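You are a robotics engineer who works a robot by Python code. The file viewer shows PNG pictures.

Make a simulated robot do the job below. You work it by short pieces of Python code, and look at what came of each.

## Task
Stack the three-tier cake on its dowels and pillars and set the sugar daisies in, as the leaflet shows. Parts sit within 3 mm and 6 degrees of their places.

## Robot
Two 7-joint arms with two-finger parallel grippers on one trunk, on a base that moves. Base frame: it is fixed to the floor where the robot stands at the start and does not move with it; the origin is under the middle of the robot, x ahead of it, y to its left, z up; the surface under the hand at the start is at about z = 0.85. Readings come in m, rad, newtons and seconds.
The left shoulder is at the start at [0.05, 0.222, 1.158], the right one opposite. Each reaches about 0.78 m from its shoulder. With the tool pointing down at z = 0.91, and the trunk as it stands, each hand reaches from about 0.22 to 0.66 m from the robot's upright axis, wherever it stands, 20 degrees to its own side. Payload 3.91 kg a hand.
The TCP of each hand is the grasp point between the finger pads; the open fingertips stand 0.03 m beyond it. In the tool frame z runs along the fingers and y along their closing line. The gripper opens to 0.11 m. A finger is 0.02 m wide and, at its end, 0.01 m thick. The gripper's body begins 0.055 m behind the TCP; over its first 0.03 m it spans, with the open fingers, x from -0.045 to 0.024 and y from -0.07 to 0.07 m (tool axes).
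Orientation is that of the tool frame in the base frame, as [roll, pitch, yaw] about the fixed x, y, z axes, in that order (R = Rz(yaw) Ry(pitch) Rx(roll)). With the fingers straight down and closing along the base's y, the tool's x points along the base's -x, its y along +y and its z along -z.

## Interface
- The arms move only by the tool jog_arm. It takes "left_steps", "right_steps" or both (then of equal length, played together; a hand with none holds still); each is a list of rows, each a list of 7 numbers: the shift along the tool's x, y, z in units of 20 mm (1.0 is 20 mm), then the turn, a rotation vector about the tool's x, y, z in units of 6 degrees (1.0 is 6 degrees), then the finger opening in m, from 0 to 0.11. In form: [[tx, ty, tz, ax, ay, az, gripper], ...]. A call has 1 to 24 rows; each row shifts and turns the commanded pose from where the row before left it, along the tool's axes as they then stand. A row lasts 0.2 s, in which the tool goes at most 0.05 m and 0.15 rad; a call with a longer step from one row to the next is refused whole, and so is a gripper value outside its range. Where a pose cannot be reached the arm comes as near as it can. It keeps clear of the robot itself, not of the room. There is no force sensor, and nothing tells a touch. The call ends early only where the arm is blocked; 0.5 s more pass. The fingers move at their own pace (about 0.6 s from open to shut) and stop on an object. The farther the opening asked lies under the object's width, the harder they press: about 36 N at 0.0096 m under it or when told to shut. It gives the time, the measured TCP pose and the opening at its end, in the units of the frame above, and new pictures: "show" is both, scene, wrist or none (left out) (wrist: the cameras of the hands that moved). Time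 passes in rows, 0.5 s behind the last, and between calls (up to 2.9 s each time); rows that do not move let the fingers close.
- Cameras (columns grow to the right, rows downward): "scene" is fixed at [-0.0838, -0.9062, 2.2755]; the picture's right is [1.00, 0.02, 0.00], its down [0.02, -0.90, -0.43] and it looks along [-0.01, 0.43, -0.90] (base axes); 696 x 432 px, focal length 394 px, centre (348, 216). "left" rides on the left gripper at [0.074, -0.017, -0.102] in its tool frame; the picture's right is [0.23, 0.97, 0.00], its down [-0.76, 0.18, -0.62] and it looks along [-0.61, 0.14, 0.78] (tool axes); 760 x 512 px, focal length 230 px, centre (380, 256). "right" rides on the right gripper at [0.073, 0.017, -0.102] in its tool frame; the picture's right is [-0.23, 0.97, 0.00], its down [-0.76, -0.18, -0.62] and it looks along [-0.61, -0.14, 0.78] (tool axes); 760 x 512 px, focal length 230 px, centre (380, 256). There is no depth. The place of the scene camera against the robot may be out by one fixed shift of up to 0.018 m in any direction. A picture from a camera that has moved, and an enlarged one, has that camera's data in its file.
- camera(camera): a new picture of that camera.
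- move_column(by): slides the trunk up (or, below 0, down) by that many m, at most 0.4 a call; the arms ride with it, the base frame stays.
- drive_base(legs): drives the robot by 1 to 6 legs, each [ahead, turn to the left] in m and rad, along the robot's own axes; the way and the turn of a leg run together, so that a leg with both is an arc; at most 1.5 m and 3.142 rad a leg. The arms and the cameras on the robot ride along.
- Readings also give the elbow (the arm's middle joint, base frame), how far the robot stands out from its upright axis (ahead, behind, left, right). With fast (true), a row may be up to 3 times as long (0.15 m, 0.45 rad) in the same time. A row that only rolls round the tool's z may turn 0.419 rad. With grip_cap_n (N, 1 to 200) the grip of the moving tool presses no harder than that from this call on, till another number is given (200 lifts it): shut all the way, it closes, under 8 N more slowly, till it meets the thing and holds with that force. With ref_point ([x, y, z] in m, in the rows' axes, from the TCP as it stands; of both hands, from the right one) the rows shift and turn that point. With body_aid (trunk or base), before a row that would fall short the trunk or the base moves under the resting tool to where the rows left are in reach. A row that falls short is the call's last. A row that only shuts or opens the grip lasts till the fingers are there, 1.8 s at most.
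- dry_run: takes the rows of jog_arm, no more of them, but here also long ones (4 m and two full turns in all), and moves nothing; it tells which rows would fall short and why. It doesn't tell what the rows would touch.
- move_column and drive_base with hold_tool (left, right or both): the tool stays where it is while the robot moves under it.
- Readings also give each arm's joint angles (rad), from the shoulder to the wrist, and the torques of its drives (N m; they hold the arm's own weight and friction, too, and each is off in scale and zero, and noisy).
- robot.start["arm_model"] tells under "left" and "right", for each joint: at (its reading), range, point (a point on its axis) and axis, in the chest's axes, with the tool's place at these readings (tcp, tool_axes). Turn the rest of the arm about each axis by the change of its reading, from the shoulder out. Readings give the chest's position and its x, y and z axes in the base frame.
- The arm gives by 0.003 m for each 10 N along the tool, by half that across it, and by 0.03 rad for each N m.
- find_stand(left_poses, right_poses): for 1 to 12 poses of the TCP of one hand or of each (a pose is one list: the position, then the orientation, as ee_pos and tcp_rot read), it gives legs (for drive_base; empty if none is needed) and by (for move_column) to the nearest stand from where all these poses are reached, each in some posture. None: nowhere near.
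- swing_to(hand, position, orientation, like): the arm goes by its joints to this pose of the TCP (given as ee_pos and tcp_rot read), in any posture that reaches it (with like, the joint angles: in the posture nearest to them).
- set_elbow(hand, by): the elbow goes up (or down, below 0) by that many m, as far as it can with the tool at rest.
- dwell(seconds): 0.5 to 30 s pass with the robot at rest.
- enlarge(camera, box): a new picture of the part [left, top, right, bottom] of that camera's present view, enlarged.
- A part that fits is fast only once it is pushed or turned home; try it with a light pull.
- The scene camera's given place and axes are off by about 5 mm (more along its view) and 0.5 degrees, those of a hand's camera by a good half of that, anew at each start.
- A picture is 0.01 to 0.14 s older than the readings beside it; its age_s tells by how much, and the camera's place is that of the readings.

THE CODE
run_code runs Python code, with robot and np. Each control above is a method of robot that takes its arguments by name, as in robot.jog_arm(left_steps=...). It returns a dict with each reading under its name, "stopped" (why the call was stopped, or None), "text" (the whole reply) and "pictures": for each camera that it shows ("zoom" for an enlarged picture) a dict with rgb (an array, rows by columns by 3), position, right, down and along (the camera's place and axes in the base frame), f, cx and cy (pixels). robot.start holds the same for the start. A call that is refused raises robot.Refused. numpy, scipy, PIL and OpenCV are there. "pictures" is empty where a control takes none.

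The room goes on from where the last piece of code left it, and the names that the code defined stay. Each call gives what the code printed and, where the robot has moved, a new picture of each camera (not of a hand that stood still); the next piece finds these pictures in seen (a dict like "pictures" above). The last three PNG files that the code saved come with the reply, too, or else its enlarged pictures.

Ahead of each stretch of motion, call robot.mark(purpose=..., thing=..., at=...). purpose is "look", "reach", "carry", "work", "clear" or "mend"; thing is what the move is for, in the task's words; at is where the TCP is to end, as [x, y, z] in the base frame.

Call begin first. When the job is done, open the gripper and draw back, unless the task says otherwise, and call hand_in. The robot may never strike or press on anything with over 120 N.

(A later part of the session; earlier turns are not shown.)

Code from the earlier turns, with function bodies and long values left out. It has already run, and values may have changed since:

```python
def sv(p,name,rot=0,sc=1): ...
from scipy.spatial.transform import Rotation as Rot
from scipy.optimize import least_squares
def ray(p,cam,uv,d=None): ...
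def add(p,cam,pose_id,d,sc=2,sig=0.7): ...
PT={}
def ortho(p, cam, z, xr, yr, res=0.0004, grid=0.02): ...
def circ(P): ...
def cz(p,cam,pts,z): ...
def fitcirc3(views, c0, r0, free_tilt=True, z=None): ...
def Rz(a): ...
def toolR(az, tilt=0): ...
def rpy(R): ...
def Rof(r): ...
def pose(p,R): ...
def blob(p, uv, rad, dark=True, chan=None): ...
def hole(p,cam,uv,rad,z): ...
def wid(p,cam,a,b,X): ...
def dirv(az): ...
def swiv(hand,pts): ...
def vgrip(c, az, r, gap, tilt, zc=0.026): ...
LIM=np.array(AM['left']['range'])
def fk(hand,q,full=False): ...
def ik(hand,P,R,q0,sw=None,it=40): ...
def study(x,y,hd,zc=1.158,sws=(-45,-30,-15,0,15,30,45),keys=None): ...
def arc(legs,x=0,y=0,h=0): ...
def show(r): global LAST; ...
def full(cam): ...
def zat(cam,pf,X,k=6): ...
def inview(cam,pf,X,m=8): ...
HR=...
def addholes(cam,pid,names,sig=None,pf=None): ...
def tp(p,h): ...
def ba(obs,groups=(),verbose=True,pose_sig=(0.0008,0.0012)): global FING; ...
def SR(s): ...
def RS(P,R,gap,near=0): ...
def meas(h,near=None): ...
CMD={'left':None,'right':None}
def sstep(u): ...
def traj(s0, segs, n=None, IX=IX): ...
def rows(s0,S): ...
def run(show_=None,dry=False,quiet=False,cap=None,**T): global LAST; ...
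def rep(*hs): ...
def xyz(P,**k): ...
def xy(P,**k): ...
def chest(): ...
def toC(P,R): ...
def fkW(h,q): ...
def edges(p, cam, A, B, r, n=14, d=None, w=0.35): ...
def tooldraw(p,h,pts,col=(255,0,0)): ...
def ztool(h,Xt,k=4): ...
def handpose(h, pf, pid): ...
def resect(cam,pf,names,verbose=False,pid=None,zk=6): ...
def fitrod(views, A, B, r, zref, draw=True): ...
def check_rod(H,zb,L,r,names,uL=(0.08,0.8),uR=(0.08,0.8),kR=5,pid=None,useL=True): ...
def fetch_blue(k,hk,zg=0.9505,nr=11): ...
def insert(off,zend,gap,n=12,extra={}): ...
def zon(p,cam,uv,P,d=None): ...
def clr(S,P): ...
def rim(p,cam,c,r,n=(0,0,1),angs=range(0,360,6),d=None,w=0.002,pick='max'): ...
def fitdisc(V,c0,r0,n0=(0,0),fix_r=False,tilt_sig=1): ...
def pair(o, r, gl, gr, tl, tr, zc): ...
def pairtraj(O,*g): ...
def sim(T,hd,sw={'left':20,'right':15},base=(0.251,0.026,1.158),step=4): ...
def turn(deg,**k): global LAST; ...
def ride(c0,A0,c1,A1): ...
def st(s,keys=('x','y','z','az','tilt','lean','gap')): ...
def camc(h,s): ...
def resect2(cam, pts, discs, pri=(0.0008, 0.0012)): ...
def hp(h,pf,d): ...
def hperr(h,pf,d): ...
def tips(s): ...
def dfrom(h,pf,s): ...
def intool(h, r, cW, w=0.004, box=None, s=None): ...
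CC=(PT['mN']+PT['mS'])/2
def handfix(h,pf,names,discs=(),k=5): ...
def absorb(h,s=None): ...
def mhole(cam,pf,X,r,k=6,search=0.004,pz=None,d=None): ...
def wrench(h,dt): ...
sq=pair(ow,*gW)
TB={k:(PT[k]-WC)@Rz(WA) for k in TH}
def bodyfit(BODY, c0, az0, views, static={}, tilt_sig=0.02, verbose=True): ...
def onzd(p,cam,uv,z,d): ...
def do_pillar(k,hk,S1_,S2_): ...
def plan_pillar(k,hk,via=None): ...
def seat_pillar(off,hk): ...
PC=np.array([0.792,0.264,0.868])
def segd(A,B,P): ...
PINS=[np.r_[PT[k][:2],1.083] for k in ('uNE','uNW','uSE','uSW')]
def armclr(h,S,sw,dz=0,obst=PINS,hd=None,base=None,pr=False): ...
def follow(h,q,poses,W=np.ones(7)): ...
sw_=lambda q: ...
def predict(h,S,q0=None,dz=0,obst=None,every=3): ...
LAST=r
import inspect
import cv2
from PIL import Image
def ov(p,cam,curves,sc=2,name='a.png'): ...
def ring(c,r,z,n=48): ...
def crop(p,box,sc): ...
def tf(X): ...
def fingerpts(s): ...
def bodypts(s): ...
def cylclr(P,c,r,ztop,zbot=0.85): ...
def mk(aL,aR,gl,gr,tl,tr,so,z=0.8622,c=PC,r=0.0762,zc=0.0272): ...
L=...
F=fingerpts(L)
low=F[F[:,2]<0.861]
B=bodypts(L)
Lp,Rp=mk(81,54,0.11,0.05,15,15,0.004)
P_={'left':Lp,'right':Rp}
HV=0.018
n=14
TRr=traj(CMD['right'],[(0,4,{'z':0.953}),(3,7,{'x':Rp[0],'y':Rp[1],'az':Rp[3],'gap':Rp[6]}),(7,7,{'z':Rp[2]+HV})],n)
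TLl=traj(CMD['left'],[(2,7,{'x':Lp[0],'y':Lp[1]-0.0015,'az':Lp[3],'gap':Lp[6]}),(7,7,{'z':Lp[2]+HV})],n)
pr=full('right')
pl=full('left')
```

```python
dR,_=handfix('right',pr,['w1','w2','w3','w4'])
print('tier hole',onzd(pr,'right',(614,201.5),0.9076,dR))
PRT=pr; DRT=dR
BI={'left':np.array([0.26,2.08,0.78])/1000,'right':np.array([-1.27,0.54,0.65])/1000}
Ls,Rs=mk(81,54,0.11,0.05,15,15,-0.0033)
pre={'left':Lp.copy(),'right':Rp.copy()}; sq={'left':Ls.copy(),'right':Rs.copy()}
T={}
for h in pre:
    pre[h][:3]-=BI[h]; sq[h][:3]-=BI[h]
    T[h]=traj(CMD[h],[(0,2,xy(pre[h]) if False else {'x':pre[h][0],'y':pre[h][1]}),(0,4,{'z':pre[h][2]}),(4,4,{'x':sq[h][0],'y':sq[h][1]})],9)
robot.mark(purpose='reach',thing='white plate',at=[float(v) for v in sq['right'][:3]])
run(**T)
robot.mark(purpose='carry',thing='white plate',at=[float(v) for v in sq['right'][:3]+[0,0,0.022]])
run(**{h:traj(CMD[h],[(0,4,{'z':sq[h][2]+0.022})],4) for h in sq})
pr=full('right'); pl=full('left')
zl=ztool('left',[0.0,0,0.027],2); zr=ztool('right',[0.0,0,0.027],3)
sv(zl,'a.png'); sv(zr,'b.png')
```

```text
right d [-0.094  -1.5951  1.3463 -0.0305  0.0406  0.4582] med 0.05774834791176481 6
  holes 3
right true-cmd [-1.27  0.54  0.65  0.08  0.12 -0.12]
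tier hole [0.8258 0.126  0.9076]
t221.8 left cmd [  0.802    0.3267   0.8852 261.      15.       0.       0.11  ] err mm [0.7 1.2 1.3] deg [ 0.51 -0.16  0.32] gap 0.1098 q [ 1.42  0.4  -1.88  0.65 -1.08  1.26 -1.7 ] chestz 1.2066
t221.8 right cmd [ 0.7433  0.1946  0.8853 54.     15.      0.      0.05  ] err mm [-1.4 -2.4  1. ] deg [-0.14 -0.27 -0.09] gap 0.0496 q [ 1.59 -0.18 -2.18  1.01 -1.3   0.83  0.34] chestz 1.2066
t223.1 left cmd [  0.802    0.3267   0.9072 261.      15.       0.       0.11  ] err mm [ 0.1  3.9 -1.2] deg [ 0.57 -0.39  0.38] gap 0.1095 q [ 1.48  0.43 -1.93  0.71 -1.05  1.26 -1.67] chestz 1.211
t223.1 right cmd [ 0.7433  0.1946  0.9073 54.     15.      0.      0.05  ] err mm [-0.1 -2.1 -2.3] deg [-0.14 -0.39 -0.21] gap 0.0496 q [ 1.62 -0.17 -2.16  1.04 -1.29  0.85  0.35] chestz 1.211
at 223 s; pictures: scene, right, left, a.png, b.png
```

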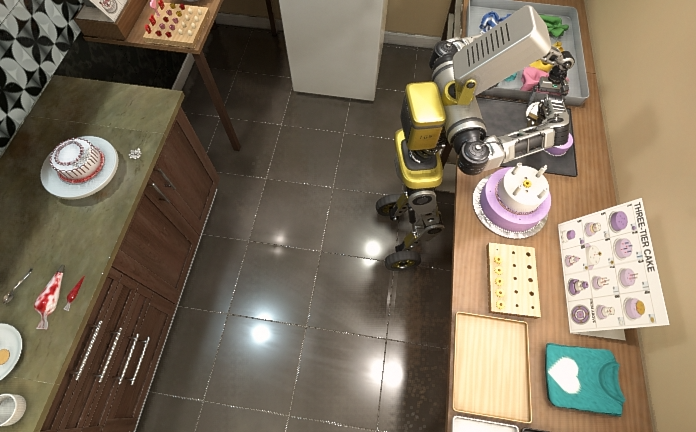

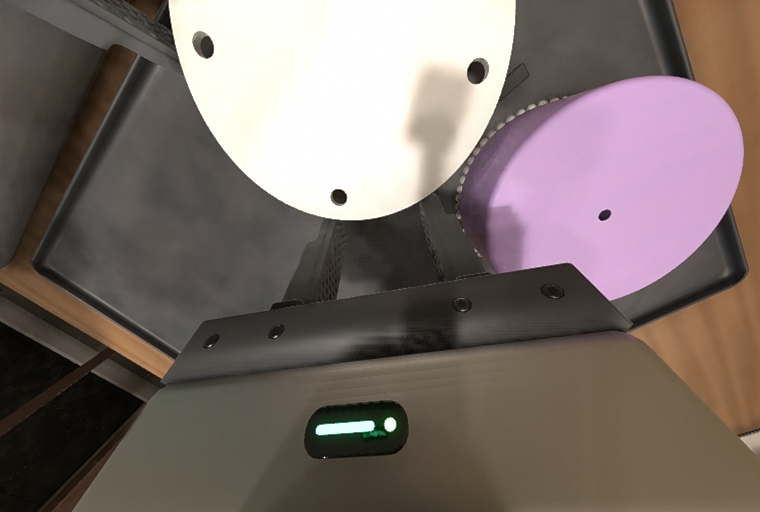

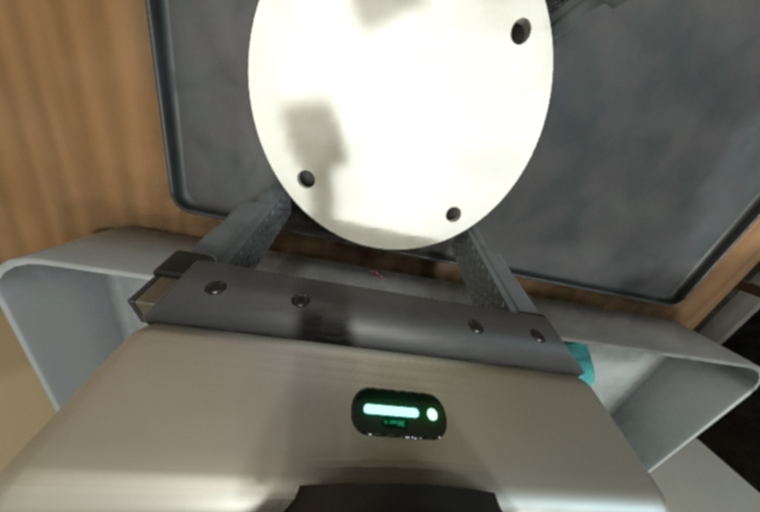

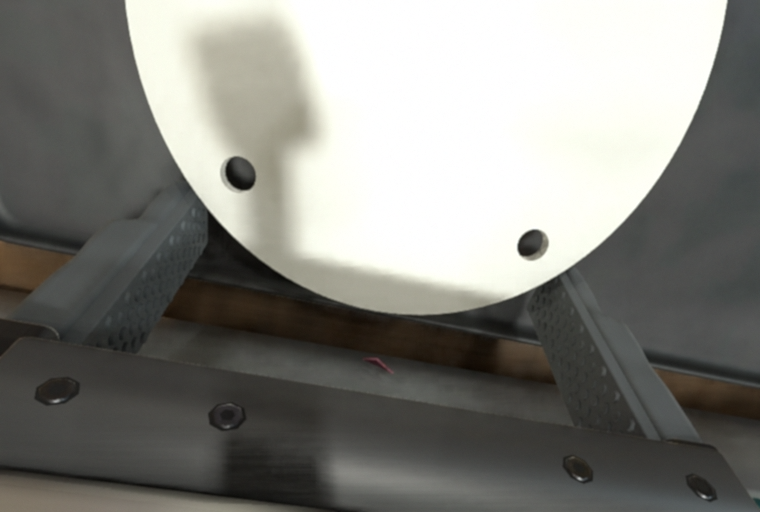

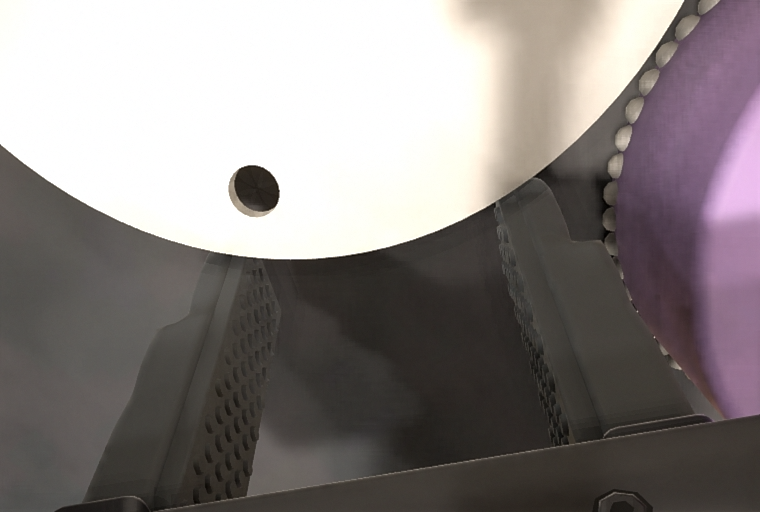

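```python
print(TB); print(HR)
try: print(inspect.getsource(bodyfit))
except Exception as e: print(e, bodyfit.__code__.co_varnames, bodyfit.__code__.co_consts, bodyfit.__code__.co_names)
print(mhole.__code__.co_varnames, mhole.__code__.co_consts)
print(mhole('right',pr,PT['w3']+[0,0,0.021],0.0048))
sv(pr,'a.png')
```

```text
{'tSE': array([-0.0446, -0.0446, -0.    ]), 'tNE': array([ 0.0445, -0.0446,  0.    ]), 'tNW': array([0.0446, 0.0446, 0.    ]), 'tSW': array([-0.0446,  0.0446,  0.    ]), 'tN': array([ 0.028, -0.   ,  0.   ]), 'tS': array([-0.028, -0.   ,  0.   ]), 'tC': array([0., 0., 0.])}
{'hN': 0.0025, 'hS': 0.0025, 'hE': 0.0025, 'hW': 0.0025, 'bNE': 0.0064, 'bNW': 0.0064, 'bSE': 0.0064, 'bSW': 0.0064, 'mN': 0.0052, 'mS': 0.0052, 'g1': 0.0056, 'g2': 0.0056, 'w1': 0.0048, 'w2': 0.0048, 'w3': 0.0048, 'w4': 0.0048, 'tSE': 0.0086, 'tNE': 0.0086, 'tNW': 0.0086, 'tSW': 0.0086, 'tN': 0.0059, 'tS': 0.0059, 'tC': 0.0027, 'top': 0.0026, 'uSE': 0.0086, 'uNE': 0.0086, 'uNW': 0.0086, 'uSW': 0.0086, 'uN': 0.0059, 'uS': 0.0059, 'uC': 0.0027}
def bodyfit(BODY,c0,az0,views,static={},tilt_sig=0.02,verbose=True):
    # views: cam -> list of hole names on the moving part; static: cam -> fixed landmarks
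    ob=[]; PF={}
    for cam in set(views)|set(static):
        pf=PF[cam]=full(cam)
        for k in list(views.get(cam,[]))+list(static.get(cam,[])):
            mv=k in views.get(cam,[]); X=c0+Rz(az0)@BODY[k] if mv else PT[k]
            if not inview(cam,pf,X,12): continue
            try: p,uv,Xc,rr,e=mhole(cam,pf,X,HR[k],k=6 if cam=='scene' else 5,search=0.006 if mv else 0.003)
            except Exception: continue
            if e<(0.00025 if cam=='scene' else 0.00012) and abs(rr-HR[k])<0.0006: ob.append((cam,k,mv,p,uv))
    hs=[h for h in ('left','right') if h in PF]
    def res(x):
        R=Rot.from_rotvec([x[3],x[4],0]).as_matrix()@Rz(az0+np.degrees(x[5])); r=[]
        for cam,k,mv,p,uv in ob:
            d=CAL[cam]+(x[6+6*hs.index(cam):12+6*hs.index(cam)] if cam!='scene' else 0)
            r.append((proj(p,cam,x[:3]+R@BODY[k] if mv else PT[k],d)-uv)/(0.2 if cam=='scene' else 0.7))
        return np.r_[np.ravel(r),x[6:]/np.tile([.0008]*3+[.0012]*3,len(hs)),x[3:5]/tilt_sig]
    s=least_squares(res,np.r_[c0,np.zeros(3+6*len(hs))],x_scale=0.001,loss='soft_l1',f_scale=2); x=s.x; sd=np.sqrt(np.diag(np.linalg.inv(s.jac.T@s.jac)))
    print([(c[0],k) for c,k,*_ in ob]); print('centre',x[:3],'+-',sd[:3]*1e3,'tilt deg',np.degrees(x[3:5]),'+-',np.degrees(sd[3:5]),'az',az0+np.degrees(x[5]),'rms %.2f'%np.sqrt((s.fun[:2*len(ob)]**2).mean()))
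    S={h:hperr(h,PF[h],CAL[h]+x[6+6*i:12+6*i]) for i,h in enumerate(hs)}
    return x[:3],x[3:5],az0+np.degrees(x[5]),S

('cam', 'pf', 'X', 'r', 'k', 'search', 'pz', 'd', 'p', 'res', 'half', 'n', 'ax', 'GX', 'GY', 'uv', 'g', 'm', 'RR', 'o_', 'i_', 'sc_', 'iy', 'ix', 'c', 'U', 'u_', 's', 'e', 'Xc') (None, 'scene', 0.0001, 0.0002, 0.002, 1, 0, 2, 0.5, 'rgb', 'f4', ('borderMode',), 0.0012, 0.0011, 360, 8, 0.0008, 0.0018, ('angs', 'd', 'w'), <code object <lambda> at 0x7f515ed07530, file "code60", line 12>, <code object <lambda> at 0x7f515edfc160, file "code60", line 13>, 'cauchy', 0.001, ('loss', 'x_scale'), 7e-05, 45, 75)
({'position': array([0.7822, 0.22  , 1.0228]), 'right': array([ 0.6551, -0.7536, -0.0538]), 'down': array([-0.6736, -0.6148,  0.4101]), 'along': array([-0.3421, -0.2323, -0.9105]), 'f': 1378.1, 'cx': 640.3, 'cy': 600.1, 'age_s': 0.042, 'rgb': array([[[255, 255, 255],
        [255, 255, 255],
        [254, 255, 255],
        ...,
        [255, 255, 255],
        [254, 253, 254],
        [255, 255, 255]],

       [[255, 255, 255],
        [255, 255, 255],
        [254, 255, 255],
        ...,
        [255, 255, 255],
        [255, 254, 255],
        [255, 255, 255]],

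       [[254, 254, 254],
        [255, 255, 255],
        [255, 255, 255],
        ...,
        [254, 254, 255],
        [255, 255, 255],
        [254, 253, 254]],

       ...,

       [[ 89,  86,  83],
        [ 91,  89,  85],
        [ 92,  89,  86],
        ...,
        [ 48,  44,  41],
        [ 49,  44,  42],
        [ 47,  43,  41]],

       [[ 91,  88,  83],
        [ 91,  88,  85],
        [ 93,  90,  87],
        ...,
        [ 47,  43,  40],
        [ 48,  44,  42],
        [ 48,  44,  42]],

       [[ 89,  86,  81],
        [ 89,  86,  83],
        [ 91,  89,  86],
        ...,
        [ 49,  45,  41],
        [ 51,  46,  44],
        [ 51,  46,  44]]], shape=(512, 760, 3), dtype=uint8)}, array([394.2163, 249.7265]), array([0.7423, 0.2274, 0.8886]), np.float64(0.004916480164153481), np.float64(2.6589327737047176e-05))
at 223 s; pictures: a.png
```

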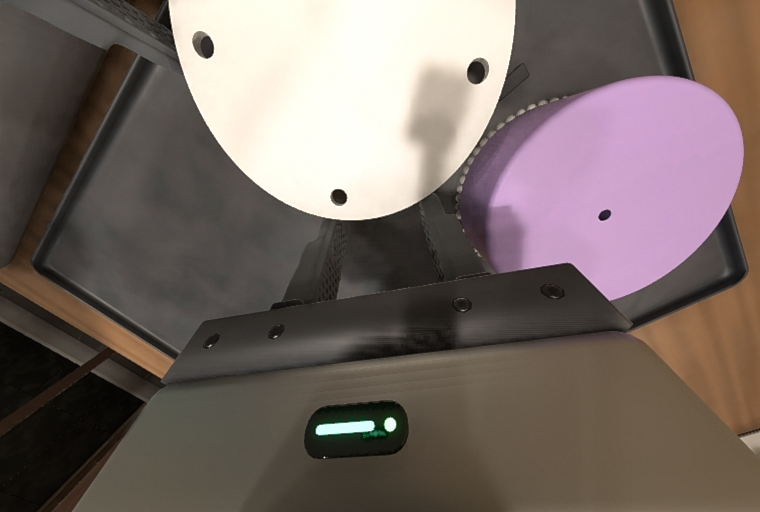

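```python
WB={k:0.063*np.array([np.cos(np.radians(a)),np.sin(np.radians(a)),0]) for k,a in (('w2',0),('w1',90),('w3',180),('w4',270))}
c,tl_,az,SS=bodyfit(WB,np.array([0.7925,0.264,0.8886]),35.55,{'left':['w1','w2','w3'],'right':['w1','w3','w4']})
for h in SS:
    s=SS[h]; R=SR(s)
    # contact height in tool frame: plate bottom plane crossing finger front edge
    nrm=Rot.from_rotvec([tl_[0],tl_[1],0]).apply([0,0,1]); pb=c-0.006*nrm
    for sg in (1,-1):
        a=s[:3]+R@np.array([0.01,sg*s[6]/2,0]); t=(pb-a)@nrm/(R[:,2]@nrm); X=a+t*R[:,2]
        print(h,sg,'tool z of plate bottom',round(t,4),'radial',round(np.linalg.norm(X-pb),4))
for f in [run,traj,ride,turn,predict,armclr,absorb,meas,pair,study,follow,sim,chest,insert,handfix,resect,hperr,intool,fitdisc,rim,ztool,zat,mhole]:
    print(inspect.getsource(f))
sv(pr,'a.png')
```

```text
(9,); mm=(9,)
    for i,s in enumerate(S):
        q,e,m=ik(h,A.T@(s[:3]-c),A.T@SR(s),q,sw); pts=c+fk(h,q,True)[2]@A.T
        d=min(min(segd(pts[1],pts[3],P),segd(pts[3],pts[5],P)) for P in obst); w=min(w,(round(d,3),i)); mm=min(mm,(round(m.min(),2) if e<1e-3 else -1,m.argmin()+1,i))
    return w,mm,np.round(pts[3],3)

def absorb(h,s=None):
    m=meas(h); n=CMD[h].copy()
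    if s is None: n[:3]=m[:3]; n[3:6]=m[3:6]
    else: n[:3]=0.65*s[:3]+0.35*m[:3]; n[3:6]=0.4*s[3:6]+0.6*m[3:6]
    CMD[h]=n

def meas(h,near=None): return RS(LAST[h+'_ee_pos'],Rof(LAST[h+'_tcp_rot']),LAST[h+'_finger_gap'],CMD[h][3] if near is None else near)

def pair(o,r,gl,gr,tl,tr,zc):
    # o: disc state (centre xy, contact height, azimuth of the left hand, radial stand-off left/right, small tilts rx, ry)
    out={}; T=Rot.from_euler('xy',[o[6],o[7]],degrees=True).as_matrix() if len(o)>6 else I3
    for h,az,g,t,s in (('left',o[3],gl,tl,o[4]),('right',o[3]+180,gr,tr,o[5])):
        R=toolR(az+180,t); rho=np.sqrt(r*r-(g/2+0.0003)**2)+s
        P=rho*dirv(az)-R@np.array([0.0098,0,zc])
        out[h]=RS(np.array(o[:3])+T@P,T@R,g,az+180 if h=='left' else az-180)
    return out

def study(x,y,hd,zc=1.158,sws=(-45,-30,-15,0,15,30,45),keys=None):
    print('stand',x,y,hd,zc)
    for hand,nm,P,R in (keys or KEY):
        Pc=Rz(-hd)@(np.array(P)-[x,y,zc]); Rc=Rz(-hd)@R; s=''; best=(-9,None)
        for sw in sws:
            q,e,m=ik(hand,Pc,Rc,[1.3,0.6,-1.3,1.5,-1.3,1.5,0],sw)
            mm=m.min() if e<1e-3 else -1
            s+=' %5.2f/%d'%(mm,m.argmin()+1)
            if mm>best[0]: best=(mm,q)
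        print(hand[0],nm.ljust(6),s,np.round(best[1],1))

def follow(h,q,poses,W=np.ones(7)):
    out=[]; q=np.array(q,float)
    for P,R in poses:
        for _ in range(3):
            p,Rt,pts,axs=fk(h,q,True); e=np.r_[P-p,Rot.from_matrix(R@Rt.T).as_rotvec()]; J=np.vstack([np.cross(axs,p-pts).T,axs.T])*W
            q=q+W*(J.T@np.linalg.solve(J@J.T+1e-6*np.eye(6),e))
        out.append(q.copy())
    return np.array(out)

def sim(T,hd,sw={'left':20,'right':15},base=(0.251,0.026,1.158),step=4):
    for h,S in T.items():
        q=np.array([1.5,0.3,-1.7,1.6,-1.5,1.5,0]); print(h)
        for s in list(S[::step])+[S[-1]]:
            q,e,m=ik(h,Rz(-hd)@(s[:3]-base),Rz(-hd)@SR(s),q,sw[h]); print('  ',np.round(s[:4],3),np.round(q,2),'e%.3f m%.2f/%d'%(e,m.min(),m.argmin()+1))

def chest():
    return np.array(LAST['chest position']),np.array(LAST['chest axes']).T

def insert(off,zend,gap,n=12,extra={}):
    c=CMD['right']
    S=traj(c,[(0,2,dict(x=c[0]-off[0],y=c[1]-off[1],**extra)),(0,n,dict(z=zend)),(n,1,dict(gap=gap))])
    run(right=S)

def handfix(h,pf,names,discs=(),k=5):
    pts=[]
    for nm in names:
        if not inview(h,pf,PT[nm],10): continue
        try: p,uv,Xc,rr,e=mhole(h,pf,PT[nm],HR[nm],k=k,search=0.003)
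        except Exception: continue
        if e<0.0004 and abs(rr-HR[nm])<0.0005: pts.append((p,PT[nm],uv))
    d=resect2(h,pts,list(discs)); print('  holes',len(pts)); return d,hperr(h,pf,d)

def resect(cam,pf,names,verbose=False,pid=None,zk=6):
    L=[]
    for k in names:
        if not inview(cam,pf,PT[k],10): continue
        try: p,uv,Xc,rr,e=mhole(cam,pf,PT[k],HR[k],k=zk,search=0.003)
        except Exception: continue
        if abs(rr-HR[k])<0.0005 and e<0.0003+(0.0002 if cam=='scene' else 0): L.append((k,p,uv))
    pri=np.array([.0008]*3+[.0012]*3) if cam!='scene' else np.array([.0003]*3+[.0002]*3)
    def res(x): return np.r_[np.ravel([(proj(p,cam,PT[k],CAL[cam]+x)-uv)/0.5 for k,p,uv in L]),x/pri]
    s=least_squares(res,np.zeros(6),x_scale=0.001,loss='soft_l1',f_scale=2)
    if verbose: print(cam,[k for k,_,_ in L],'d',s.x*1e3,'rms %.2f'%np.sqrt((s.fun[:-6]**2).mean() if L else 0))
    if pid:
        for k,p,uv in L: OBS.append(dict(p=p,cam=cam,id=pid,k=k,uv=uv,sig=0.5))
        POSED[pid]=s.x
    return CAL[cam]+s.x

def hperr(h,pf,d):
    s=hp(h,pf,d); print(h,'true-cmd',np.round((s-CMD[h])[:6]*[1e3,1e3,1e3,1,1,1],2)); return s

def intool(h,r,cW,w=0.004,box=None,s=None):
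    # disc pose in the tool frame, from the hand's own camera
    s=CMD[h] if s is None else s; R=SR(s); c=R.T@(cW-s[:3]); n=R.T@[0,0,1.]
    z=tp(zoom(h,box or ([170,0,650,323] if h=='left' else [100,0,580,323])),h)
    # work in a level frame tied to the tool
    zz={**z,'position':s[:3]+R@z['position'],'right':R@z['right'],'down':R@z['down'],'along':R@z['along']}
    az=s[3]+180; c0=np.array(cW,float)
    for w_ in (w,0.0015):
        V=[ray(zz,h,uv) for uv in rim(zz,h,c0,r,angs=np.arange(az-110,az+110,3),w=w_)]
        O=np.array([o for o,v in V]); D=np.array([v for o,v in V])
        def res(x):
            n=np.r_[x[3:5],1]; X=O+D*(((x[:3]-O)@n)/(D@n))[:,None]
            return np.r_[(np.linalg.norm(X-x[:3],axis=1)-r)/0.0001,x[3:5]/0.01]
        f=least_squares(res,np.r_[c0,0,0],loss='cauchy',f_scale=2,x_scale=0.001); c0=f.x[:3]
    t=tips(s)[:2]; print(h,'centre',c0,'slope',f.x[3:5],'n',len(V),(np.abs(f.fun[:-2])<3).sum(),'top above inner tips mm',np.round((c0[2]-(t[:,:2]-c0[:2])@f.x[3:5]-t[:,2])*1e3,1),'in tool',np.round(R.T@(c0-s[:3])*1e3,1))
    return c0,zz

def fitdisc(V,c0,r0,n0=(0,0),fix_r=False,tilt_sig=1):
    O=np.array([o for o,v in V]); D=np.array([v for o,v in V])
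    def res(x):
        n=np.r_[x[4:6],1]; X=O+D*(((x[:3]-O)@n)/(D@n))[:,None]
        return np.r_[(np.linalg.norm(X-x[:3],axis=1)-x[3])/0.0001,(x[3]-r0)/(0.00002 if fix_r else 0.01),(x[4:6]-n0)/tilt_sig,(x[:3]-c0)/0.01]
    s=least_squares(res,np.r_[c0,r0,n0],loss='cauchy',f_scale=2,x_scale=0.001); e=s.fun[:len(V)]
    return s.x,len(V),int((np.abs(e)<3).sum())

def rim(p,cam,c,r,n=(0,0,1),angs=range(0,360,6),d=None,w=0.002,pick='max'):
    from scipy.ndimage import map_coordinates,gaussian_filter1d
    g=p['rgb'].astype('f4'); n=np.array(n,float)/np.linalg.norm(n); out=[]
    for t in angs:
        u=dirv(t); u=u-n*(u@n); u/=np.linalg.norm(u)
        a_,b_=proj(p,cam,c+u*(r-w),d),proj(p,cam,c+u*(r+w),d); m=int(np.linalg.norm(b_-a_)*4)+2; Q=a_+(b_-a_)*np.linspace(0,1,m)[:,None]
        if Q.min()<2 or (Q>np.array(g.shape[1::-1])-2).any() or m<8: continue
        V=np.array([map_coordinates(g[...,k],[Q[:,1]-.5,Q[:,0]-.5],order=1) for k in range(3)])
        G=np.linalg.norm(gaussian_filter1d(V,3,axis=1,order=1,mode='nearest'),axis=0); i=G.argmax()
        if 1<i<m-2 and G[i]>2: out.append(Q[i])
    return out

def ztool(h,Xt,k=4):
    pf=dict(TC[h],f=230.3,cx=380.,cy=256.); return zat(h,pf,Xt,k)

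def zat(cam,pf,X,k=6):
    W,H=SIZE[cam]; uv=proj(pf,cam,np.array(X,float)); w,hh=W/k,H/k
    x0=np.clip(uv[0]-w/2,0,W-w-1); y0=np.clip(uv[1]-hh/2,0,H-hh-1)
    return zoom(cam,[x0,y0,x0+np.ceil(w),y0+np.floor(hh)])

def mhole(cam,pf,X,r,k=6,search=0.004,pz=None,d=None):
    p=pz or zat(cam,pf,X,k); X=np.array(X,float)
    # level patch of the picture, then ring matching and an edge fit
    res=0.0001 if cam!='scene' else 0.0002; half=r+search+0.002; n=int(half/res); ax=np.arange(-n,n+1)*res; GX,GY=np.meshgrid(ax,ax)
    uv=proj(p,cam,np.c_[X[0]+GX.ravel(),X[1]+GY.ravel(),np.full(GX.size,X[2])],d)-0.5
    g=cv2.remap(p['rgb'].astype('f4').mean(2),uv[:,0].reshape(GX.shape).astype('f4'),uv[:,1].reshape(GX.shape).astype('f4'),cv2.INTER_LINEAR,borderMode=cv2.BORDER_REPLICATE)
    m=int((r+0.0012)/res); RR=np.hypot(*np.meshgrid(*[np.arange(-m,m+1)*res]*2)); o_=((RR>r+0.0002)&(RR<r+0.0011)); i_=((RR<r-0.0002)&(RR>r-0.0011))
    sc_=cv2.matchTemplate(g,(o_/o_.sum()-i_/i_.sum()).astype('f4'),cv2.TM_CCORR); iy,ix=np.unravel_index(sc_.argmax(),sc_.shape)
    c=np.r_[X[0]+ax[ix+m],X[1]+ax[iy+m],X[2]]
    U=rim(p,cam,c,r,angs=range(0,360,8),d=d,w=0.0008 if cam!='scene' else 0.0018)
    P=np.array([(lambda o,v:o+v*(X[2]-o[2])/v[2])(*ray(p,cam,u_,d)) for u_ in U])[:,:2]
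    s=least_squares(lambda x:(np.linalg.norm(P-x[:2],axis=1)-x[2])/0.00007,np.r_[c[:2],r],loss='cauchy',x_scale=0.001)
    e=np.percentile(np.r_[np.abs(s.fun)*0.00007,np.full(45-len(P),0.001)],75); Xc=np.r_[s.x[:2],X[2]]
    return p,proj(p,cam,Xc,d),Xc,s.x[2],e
at 223 s; pictures: a.png
```

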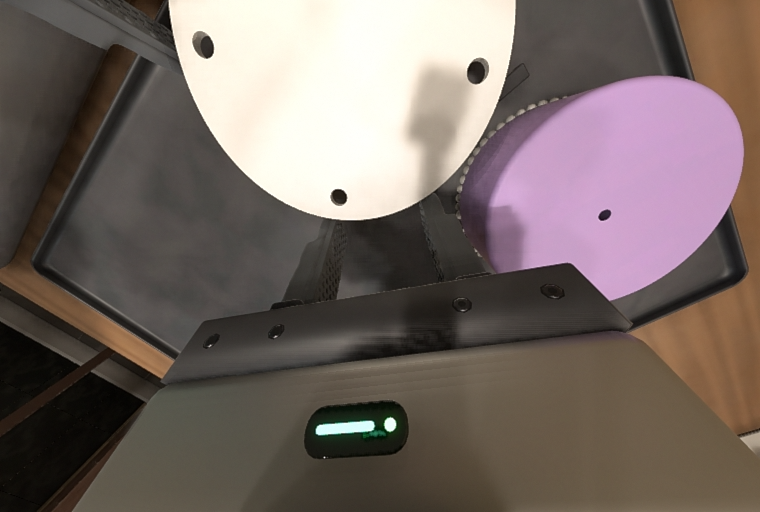

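```python
print(c,np.degrees(tl_),az)
def cradle(c,tl_,SS,th=0.006):
    for h in SS:
        s=SS[h]; R=SR(s)
        nrm=Rot.from_rotvec([tl_[0],tl_[1],0]).apply([0,0,1]); pb=c-th*nrm
        for sg in (1,-1):
            a=s[:3]+R@np.array([0.01,sg*s[6]/2,0]); t=(pb-a)@nrm/(R[:,2]@nrm); X=a+t*R[:,2]
            print(h,sg,'tool z of plate bottom',round(t,4),'radial',round(np.linalg.norm(X-pb),4))
        print(h,'true-cmd',np.round((s-CMD[h])[:6]*[1e3,1e3,1e3,1,1,1],2))
cradle(c,tl_,SS)
sv(pr,'a.png')
```

```text
[0.7933 0.2643 0.8885] [ 0.7647 -0.1303] 35.965374621323214
left 1 tool z of plate bottom 0.0273 radial 0.0749
left -1 tool z of plate bottom 0.0277 radial 0.0748
left true-cmd [ 0.91  4.29  0.15  0.6  -0.33  0.26]
right 1 tool z of plate bottom 0.0271 radial 0.0753
right -1 tool z of plate bottom 0.0266 radial 0.0749
right true-cmd [-1.04 -0.99 -2.18 -0.24 -0.36 -0.16]
at 223 s; pictures: a.png
```

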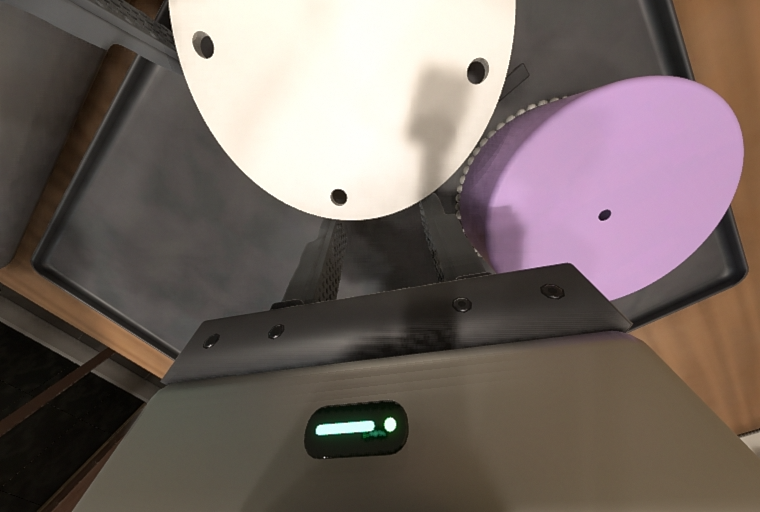

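```python
GI={'x':0,'y':1,'z':2,'rot':3,'sq':4,'rx':5,'ry':6}
def rigid(ref,c0,O):
    # ref: hand states holding the part at centre c0; O rows: centre, turn (deg), extra squeeze per hand, small tilts (deg)
    out={}
    for h,s in ref.items():
        L=[]
        for o in np.atleast_2d(O):
            Tm=Rot.from_euler('xy',[o[5],o[6]],degrees=True).as_matrix()@Rz(o[3])
            P=np.array(o[:3])+Tm@(s[:3]+o[4]*dirv(s[3])-c0)
            L.append(RS(P,Tm@SR(s),s[6],s[3]+o[3]))
        out[h]=np.array(L)
    return out
def simarm(h,S,q0,cpos,hd,obst=None):
    A=Rz(hd); S=np.vstack([np.linspace(S[i],S[i+1],3)[1:] for i in range(len(S)-1)])
    Q=follow(h,q0,[(A.T@(s[:3]-cpos),A.T@SR(s)) for s in S]); res=[]
    for q in Q:
        pts=cpos+fk(h,q,True)[2]@A.T
        res.append((min(min(segd(pts[1],pts[3],P),segd(pts[3],pts[5],P)) for P in (obst or PINS)),np.degrees(swiv(h,fk(h,q,True)[2])),np.minimum(q-LIM[:,0],LIM[:,1]-q).min(),np.minimum(q-LIM[:,0],LIM[:,1]-q).argmin()+1))
    res=np.array(res); i=res[:,2].argmin()
    print('  ',h[0],'clr %.3f sw %.0f->%.0f margin %.2f(j%d) maxdq %.2f'%(res[:,0].min(),res[0,1],res[-1,1],res[i,2],res[i,3],np.abs(np.diff(Q,axis=0)).max()*2),'q',np.round(Q[-1],2),'elbow',np.round(pts[3],2))
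    return Q
print(np.round(LIM,2).T)
REF={h:CMD[h].copy() for h in CMD}; C0=c.copy(); AZ0=az
cpos,A=chest(); hd0=np.degrees(np.arctan2(A[1,0],A[0,0]))
def rotabout(P,deg,o=(0.252,0.0225)):
    P=np.array(P,float); P[:2]=(Rz(deg)@np.r_[P[:2]-o,0])[:2]+o; return P
for mid in [(0.66,0.17),(0.62,0.06)]:
  for hd in (7.4,-8,-15,-22):
    print('mid',mid,'heading',hd)
    O1=traj(np.r_[C0,0,0,0,0],[(0,14,{'z':1.115}),(3,13,{'x':mid[0],'y':mid[1],'rot':10})],16,GI)
    T1=rigid(REF,C0,O1); dh=hd-hd0
    o=O1[-1].copy(); o[:3]=rotabout(o[:3],dh); o[3]+=dh
    O2=traj(o,[(0,14,{'x':CC[0],'y':CC[1],'rot':2.3}),(14,4,{'z':1.077})],18,GI); T2=rigid(REF,C0,O2)
    for h in ('left','right'):
        Q=simarm(h,T1[h],LAST[h+'_joint angles'],cpos,hd0) if hd==7.4 else QQ[h]
        if hd==7.4: globals().setdefault('QQ',{})[h]=Q
        simarm(h,T2[h],Q[-1],cpos,hd)
sv(pr,'a.png')
```

```text
[[-1.15 -0.4  -2.57  0.03 -2.86 -2.01 -3.  ]
 [ 2.97  2.57  2.57  2.51  2.86  2.01  3.  ]]
mid (0.66, 0.17) heading 7.4
   l clr 0.473 sw 20->14 margin 0.62(j6) maxdq 0.13 q [ 2.09  0.79 -1.9   1.78 -1.03  1.36 -0.78] elbow [0.44 0.47 1.32]
   l clr 0.212 sw 15->31 margin 0.23(j2) maxdq 0.11 q [ 2.05 -0.17 -1.79  1.51 -1.    1.07 -0.28] elbow [0.54 0.22 1.34]
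   r clr 0.134 sw 32->32 margin 0.23(j2) maxdq 0.10 q [ 2.22  0.31 -1.9   1.89 -1.12  1.07  0.45] elbow [ 0.57 -0.23  1.38]
   r clr 0.210 sw 32->-21 margin -0.02(j4) maxdq 0.18 q [ 2.53  1.84 -2.07  2.53 -1.32  1.74 -0.04] elbow [ 0.34 -0.48  1.16]
mid (0.66, 0.17) heading -8
   l clr 0.212 sw 15->31 margin 0.52(j2) maxdq 0.08 q [ 2.1   0.12 -1.88  1.76 -1.06  1.01 -0.07] elbow [0.59 0.22 1.36]
   r clr 0.211 sw 32->5 margin 0.16(j4) maxdq 0.11 q [ 2.31  1.29 -2.08  2.35 -1.26  1.32 -0.11] elbow [ 0.31 -0.49  1.27]
mid (0.66, 0.17) heading -15
   l clr 0.212 sw 14->31 margin 0.64(j4) maxdq 0.09 q [ 2.13  0.26 -1.92  1.88 -1.1   0.99  0.02] elbow [0.62 0.22 1.36]
   r clr 0.211 sw 31->12 margin 0.26(j4) maxdq 0.09 q [ 2.22  1.09 -2.03  2.26 -1.23  1.23 -0.16] elbow [ 0.3  -0.48  1.3 ]
mid (0.66, 0.17) heading -22
   l clr 0.212 sw 14->30 margin 0.52(j4) maxdq 0.10 q [ 2.16  0.4  -1.96  1.99 -1.14  0.99  0.12] elbow [0.64 0.22 1.36]
   r clr 0.211 sw 31->16 margin 0.36(j4) maxdq 0.08 q [ 2.14  0.9  -1.97  2.15 -1.19  1.18 -0.22] elbow [ 0.29 -0.47  1.31]
mid (0.62, 0.06) heading 7.4
   l clr 0.382 sw 20->21 margin 0.60(j4) maxdq 0.16 q [ 2.13  0.56 -1.86  1.92 -1.01  1.21 -0.46] elbow [0.48 0.42 1.34]
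   l clr 0.212 sw 21->30 margin 0.24(j2) maxdq 0.08 q [ 2.04 -0.17 -1.79  1.51 -1.    1.07 -0.28] elbow [0.54 0.22 1.34]
   r clr 0.134 sw 32->27 margin 0.23(j2) maxdq 0.15 q [ 2.36  0.7  -1.98  2.27 -1.13  1.09  0.42] elbow [ 0.52 -0.34  1.38]
   r clr 0.210 sw 26->-22 margin -0.02(j4) maxdq 0.13 q [ 2.56  1.84 -2.1   2.53 -1.32  1.75 -0.04] elbow [ 0.34 -0.48  1.15]
mid (0.62, 0.06) heading -8
   l clr 0.212 sw 21->32 margin 0.52(j2) maxdq 0.05 q [ 2.1   0.12 -1.88  1.76 -1.06  1.01 -0.08] elbow [0.59 0.22 1.36]
   r clr 0.211 sw 26->6 margin 0.16(j4) maxdq 0.06 q [ 2.35  1.29 -2.13  2.35 -1.26  1.31 -0.12] elbow [ 0.31 -0.49  1.27]
mid (0.62, 0.06) heading -15
   l clr 0.212 sw 21->31 margin 0.60(j4) maxdq 0.05 q [ 2.14  0.26 -1.93  1.88 -1.09  0.99  0.02] elbow [0.61 0.22 1.36]
   r clr 0.211 sw 26->13 margin 0.25(j4) maxdq 0.07 q [ 2.26  1.07 -2.08  2.26 -1.21  1.21 -0.17] elbow [ 0.3  -0.48  1.3 ]
mid (0.62, 0.06) heading -22
   l clr 0.212 sw 21->31 margin 0.52(j4) maxdq 0.06 q [ 2.17  0.39 -1.97  1.99 -1.13  0.98  0.11] elbow [0.64 0.21 1.36]
   r clr 0.211 sw 27->17 margin 0.26(j4) maxdq 0.08 q [ 2.18  0.89 -2.02  2.15 -1.17  1.15 -0.24] elbow [ 0.29 -0.47  1.32]
at 223 s; pictures: a.png
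```

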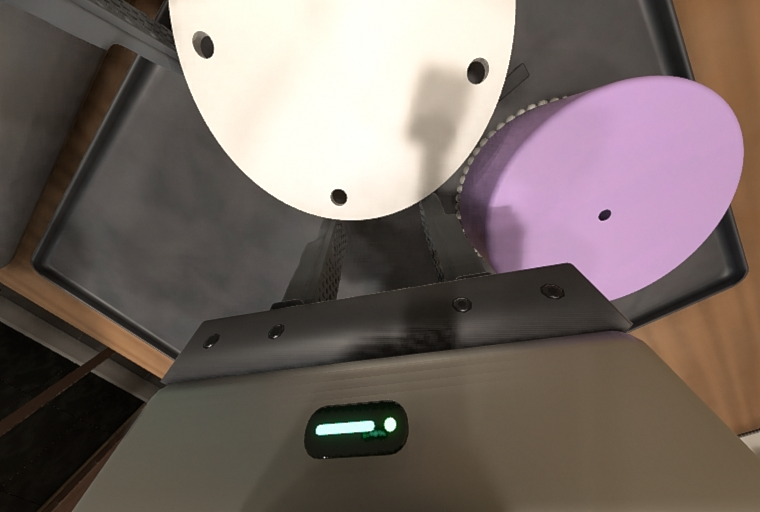

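```python
from scipy.ndimage import map_coordinates,gaussian_filter
def silh(p,uv0,angs,rmin,rmax):
    g=gaussian_filter(p['rgb'].astype('f4'),(0.5,0.5,0)); out=[]
    for a in np.radians(angs):
        rr=np.arange(rmin,rmax,0.1); Q=np.array(uv0)+rr[:,None]*[np.cos(a),np.sin(a)]
        ok=(Q[:,0]>1)&(Q[:,0]<g.shape[1]-1)&(Q[:,1]>1)&(Q[:,1]<g.shape[0]-1); Q=Q[ok]
        V=np.array([map_coordinates(g[...,k],[Q[:,1]-.5,Q[:,0]-.5],order=1) for k in range(3)])
        pur=(V[0]+V[2])/2-V[1]; m=np.where(pur<12)[0]
        if not len(m) or m[0]<30 or m[0]>len(Q)-25: continue
        i=m[0]; seg=slice(i-30,i+25); L=V[2,seg]; G=np.abs(np.gradient(L)); j=G.argmax(); w=G[max(0,j-8):j+9]; jj=(np.arange(max(0,j-8),max(0,j-8)+len(w))*w).sum()/w.sum()
        out.append(Q[i-30]+jj*0.1*np.array([np.cos(a),np.sin(a)]))
    return np.array(out)
def sdf_t(X,x):
    q=np.stack([np.linalg.norm(X[...,:2]-x[:2],axis=-1)-(x[2]-x[3]),X[...,2]-(x[4]-x[3])],-1)
    return np.linalg.norm(np.maximum(q,0),axis=-1)+np.minimum(q.max(-1),0)-x[3]
def fittier(rays,x0,zsig=0.0002,zbot=0.862):
    O=np.array([o for o,v in rays]); D=np.array([v for o,v in rays])
    zs=np.linspace(zbot,x0[4]+0.003,400); X=O[:,None]+D[:,None]*((zs[None]-O[:,2:3])/D[:,2:3])[...,None]
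    f=lambda x:np.r_[sdf_t(X,x).min(1)/0.0001,(x[4]-x0[4])/zsig]
    s=least_squares(f,x0,x_scale=0.001,loss='cauchy',f_scale=2); sd=np.sqrt(np.diag(np.linalg.pinv(s.jac.T@s.jac)))
    print('tier',np.round(s.x,5),'+-',np.round(sd*1e3,2),'n',len(O),'inl',(np.abs(s.fun)<2).sum()); return s
U=silh(PRT,(614,180),np.r_[np.arange(-112,62,2),np.arange(160,200,2)],20,200)
s=fittier([ray(PRT,'right',u,DRT) for u in U],np.array([0.8258,0.126,0.054,0.003,0.9076]))
im=cv2.resize(np.ascontiguousarray(PRT['rgb'][30:330,440:760]),None,fx=4,fy=4,interpolation=cv2.INTER_CUBIC)
for u,e in zip(U,s.fun): cv2.circle(im,(int((u[0]-440)*4),int((u[1]-30)*4)),2,(0,255,0) if abs(e)<2 else (255,0,0),-1)
Image.fromarray(im).save('a.png')
```

```text
tier [0.8243 0.1283 0.0525 0.0026 0.9105] +- [0.07 0.16 0.14 0.43 0.34] n 100 inl 84
at 223 s; pictures: a.png
```

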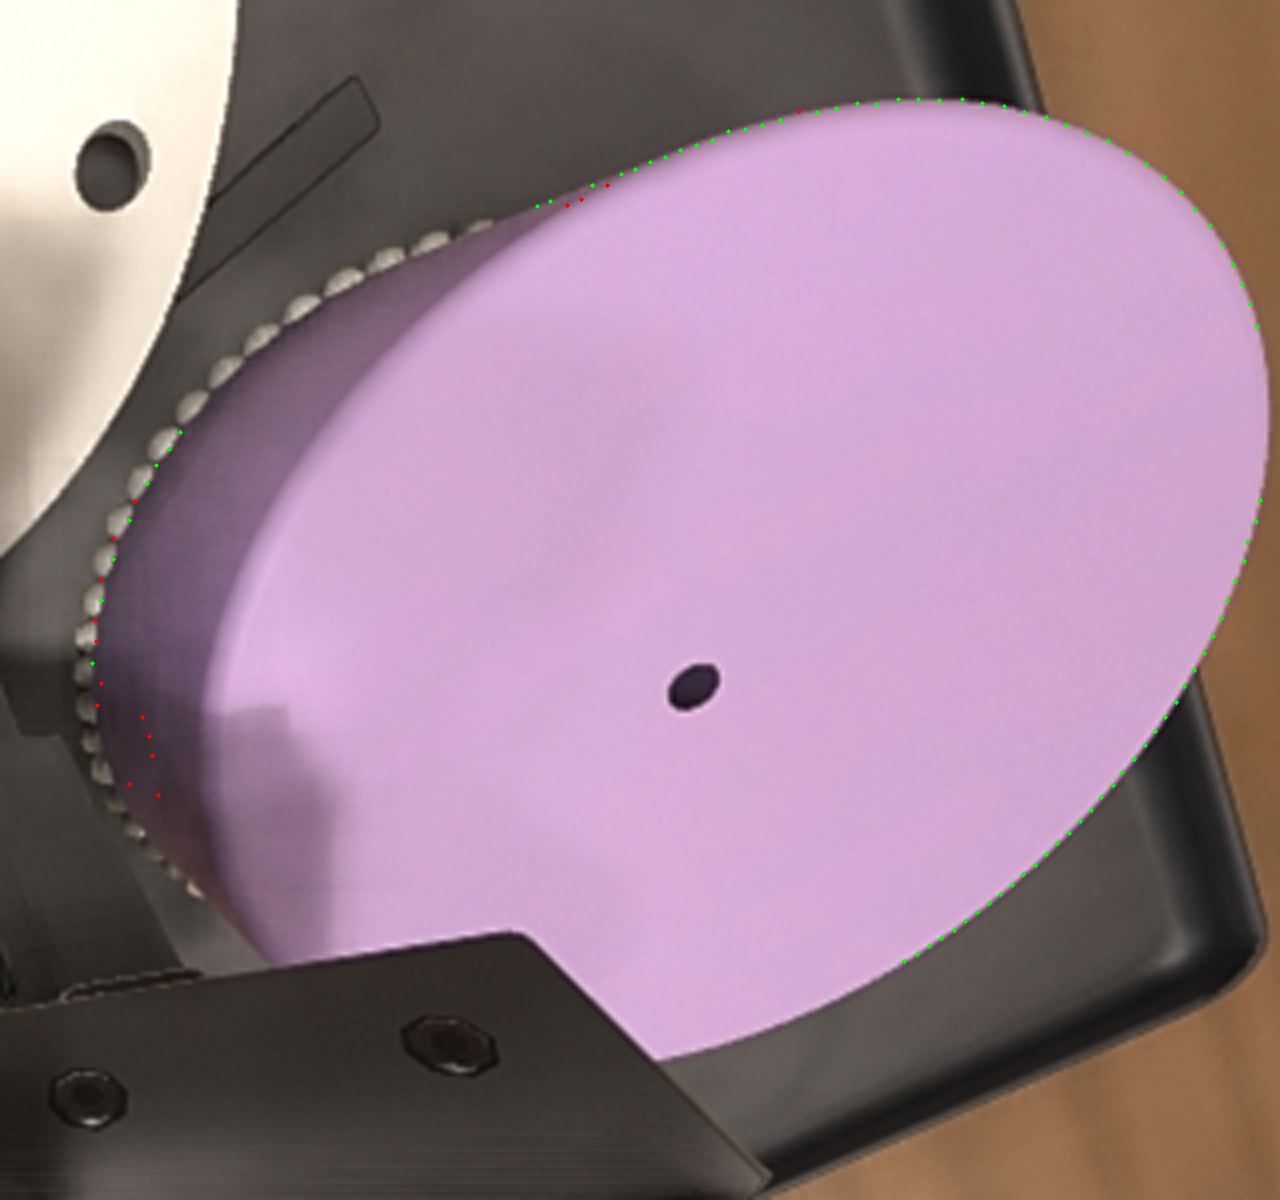

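```python
U2=silh(PRT,(614,180),np.arange(-100,62,2),20,200)
s=fittier([ray(PRT,'right',u,DRT) for u in U2],np.array([0.8258,0.126,0.054,0.003,0.9076]))
DH=-27.4
mid=rotabout(np.r_[CC[:2],1.125],-DH); print(mid)
O1=traj(np.r_[C0,0,0,0,0],[(0,2,{'sq':0.0012}),(0,20,{'z':1.125}),(5,19,{'x':mid[0],'y':mid[1],'rot':2.3-DH})],24,GI)
T1=rigid(REF,C0,O1)
for h in T1:
    simarm(h,T1[h],LAST[h+'_joint angles'],cpos,hd0)
    print(h,'tier clr',min(cylclr(fingerpts(s),PT['top'],0.054,0.9076) for s in T1[h]),'cake/pins clr',min(cylclr(np.vstack([fingerpts(s),bodypts(s)]),CC,0.072,1.083) for s in T1[h]),'white tier',min(cylclr(fingerpts(s),CC,0.089,1.015) for s in T1[h]),'max step',np.linalg.norm(np.diff(T1[h][:,:3],axis=0),axis=1).max())
print('plate vs tier',min(cylclr(np.array(ring(o,0.0762,o[2]-0.006)),PT['top'],0.054,0.9076) for o in O1))
run(dry=True,**T1)
sv(pr,'a.png')
```

```text
tier [0.8255 0.1262 0.0538 0.0024 0.9076] +- [0.21 0.23 0.13 0.49 0.18] n 74 inl 74
[0.6348 0.0042 1.125 ]
   l clr 0.338 sw 20->30 margin 0.61(j4) maxdq 0.13 q [ 2.22  0.37 -1.88  1.91 -1.02  1.09  0.04] elbow [0.49 0.37 1.38]
left tier clr 0.11887625341440614 cake/pins clr 0.12679578768861646 white tier 0.14660937456793272 max step 0.030793390405878654
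   r clr 0.132 sw 32->14 margin 0.23(j2) maxdq 0.10 q [ 2.26  0.94 -1.94  2.13 -1.07  1.29 -0.23] elbow [ 0.51 -0.4   1.33]
right tier clr 0.0076737814013705455 cake/pins clr 0.03554987774185221 white tier 0.09723866024482283 max step 0.0292415898541158
plate vs tier 0.010743915458331553
dry 24 every row is in reach
at 223 s; pictures: scene, a.png
```

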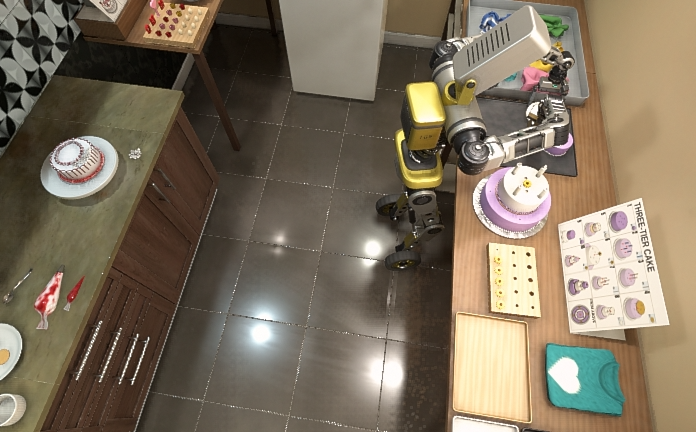

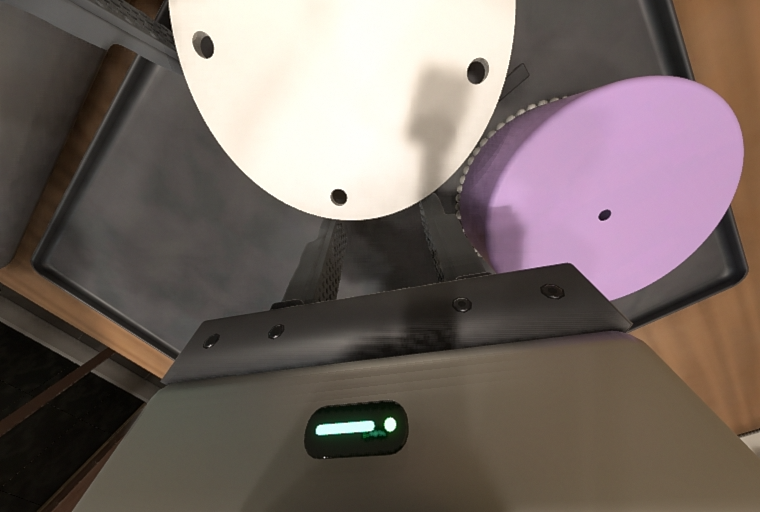

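```python
PT['top']=np.array([0.8256,0.1261,0.9076])
robot.mark(purpose='carry',thing='white plate',at=[0.536,-0.24,1.10])
run(**T1)
c,tl_,az,SS=bodyfit(WB,O1[-1][:3],AZ0+O1[-1][3],{'left':['w1','w2','w3'],'right':['w1','w3','w4']})
cradle(c,tl_,SS)
sv(full('scene'),'a.png')
```

```text
t228.3 left cmd [  0.6119   0.0617   1.1436 290.7     15.      -0.       0.11  ] err mm [-0.3  4.4 -1.3] deg [ 0.49 -0.79 -0.03] gap 0.1096 q [ 2.22  0.37 -1.86  1.9  -1.02  1.12  0.05] chestz 1.2079
t228.3 right cmd [ 0.626  -0.0799  1.1437 83.7    15.      0.      0.05  ] err mm [-0.9 -3.7  0.3] deg [-0.96 -0.91  0.21] gap 0.0498 q [ 2.24  0.95 -1.9   2.12 -1.08  1.33 -0.21] chestz 1.2079
[('l', 'w1'), ('l', 'w2'), ('l', 'w3'), ('r', 'w1'), ('r', 'w3'), ('r', 'w4')]
centre [0.6366 0.0039 1.1251] +- [0.6612 0.6433 0.61  ] tilt deg [-0.8443  0.6317] +- [0.1656 0.1978] az 65.20384480700079 rms 0.14
left true-cmd [ 0.62  4.43 -1.32  0.55 -0.78 -0.06]
right true-cmd [ 0.3  -2.49  0.13 -0.86 -0.93  0.17]
left 1 tool z of plate bottom 0.0261 radial 0.0747
left -1 tool z of plate bottom 0.0278 radial 0.0746
left true-cmd [ 0.62  4.43 -1.32  0.55 -0.78 -0.06]
right 1 tool z of plate bottom 0.027 radial 0.075
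right -1 tool z of plate bottom 0.0267 radial 0.0747
right true-cmd [ 0.3  -2.49  0.13 -0.86 -0.93  0.17]
at 228 s; pictures: scene, right, left, a.png
```

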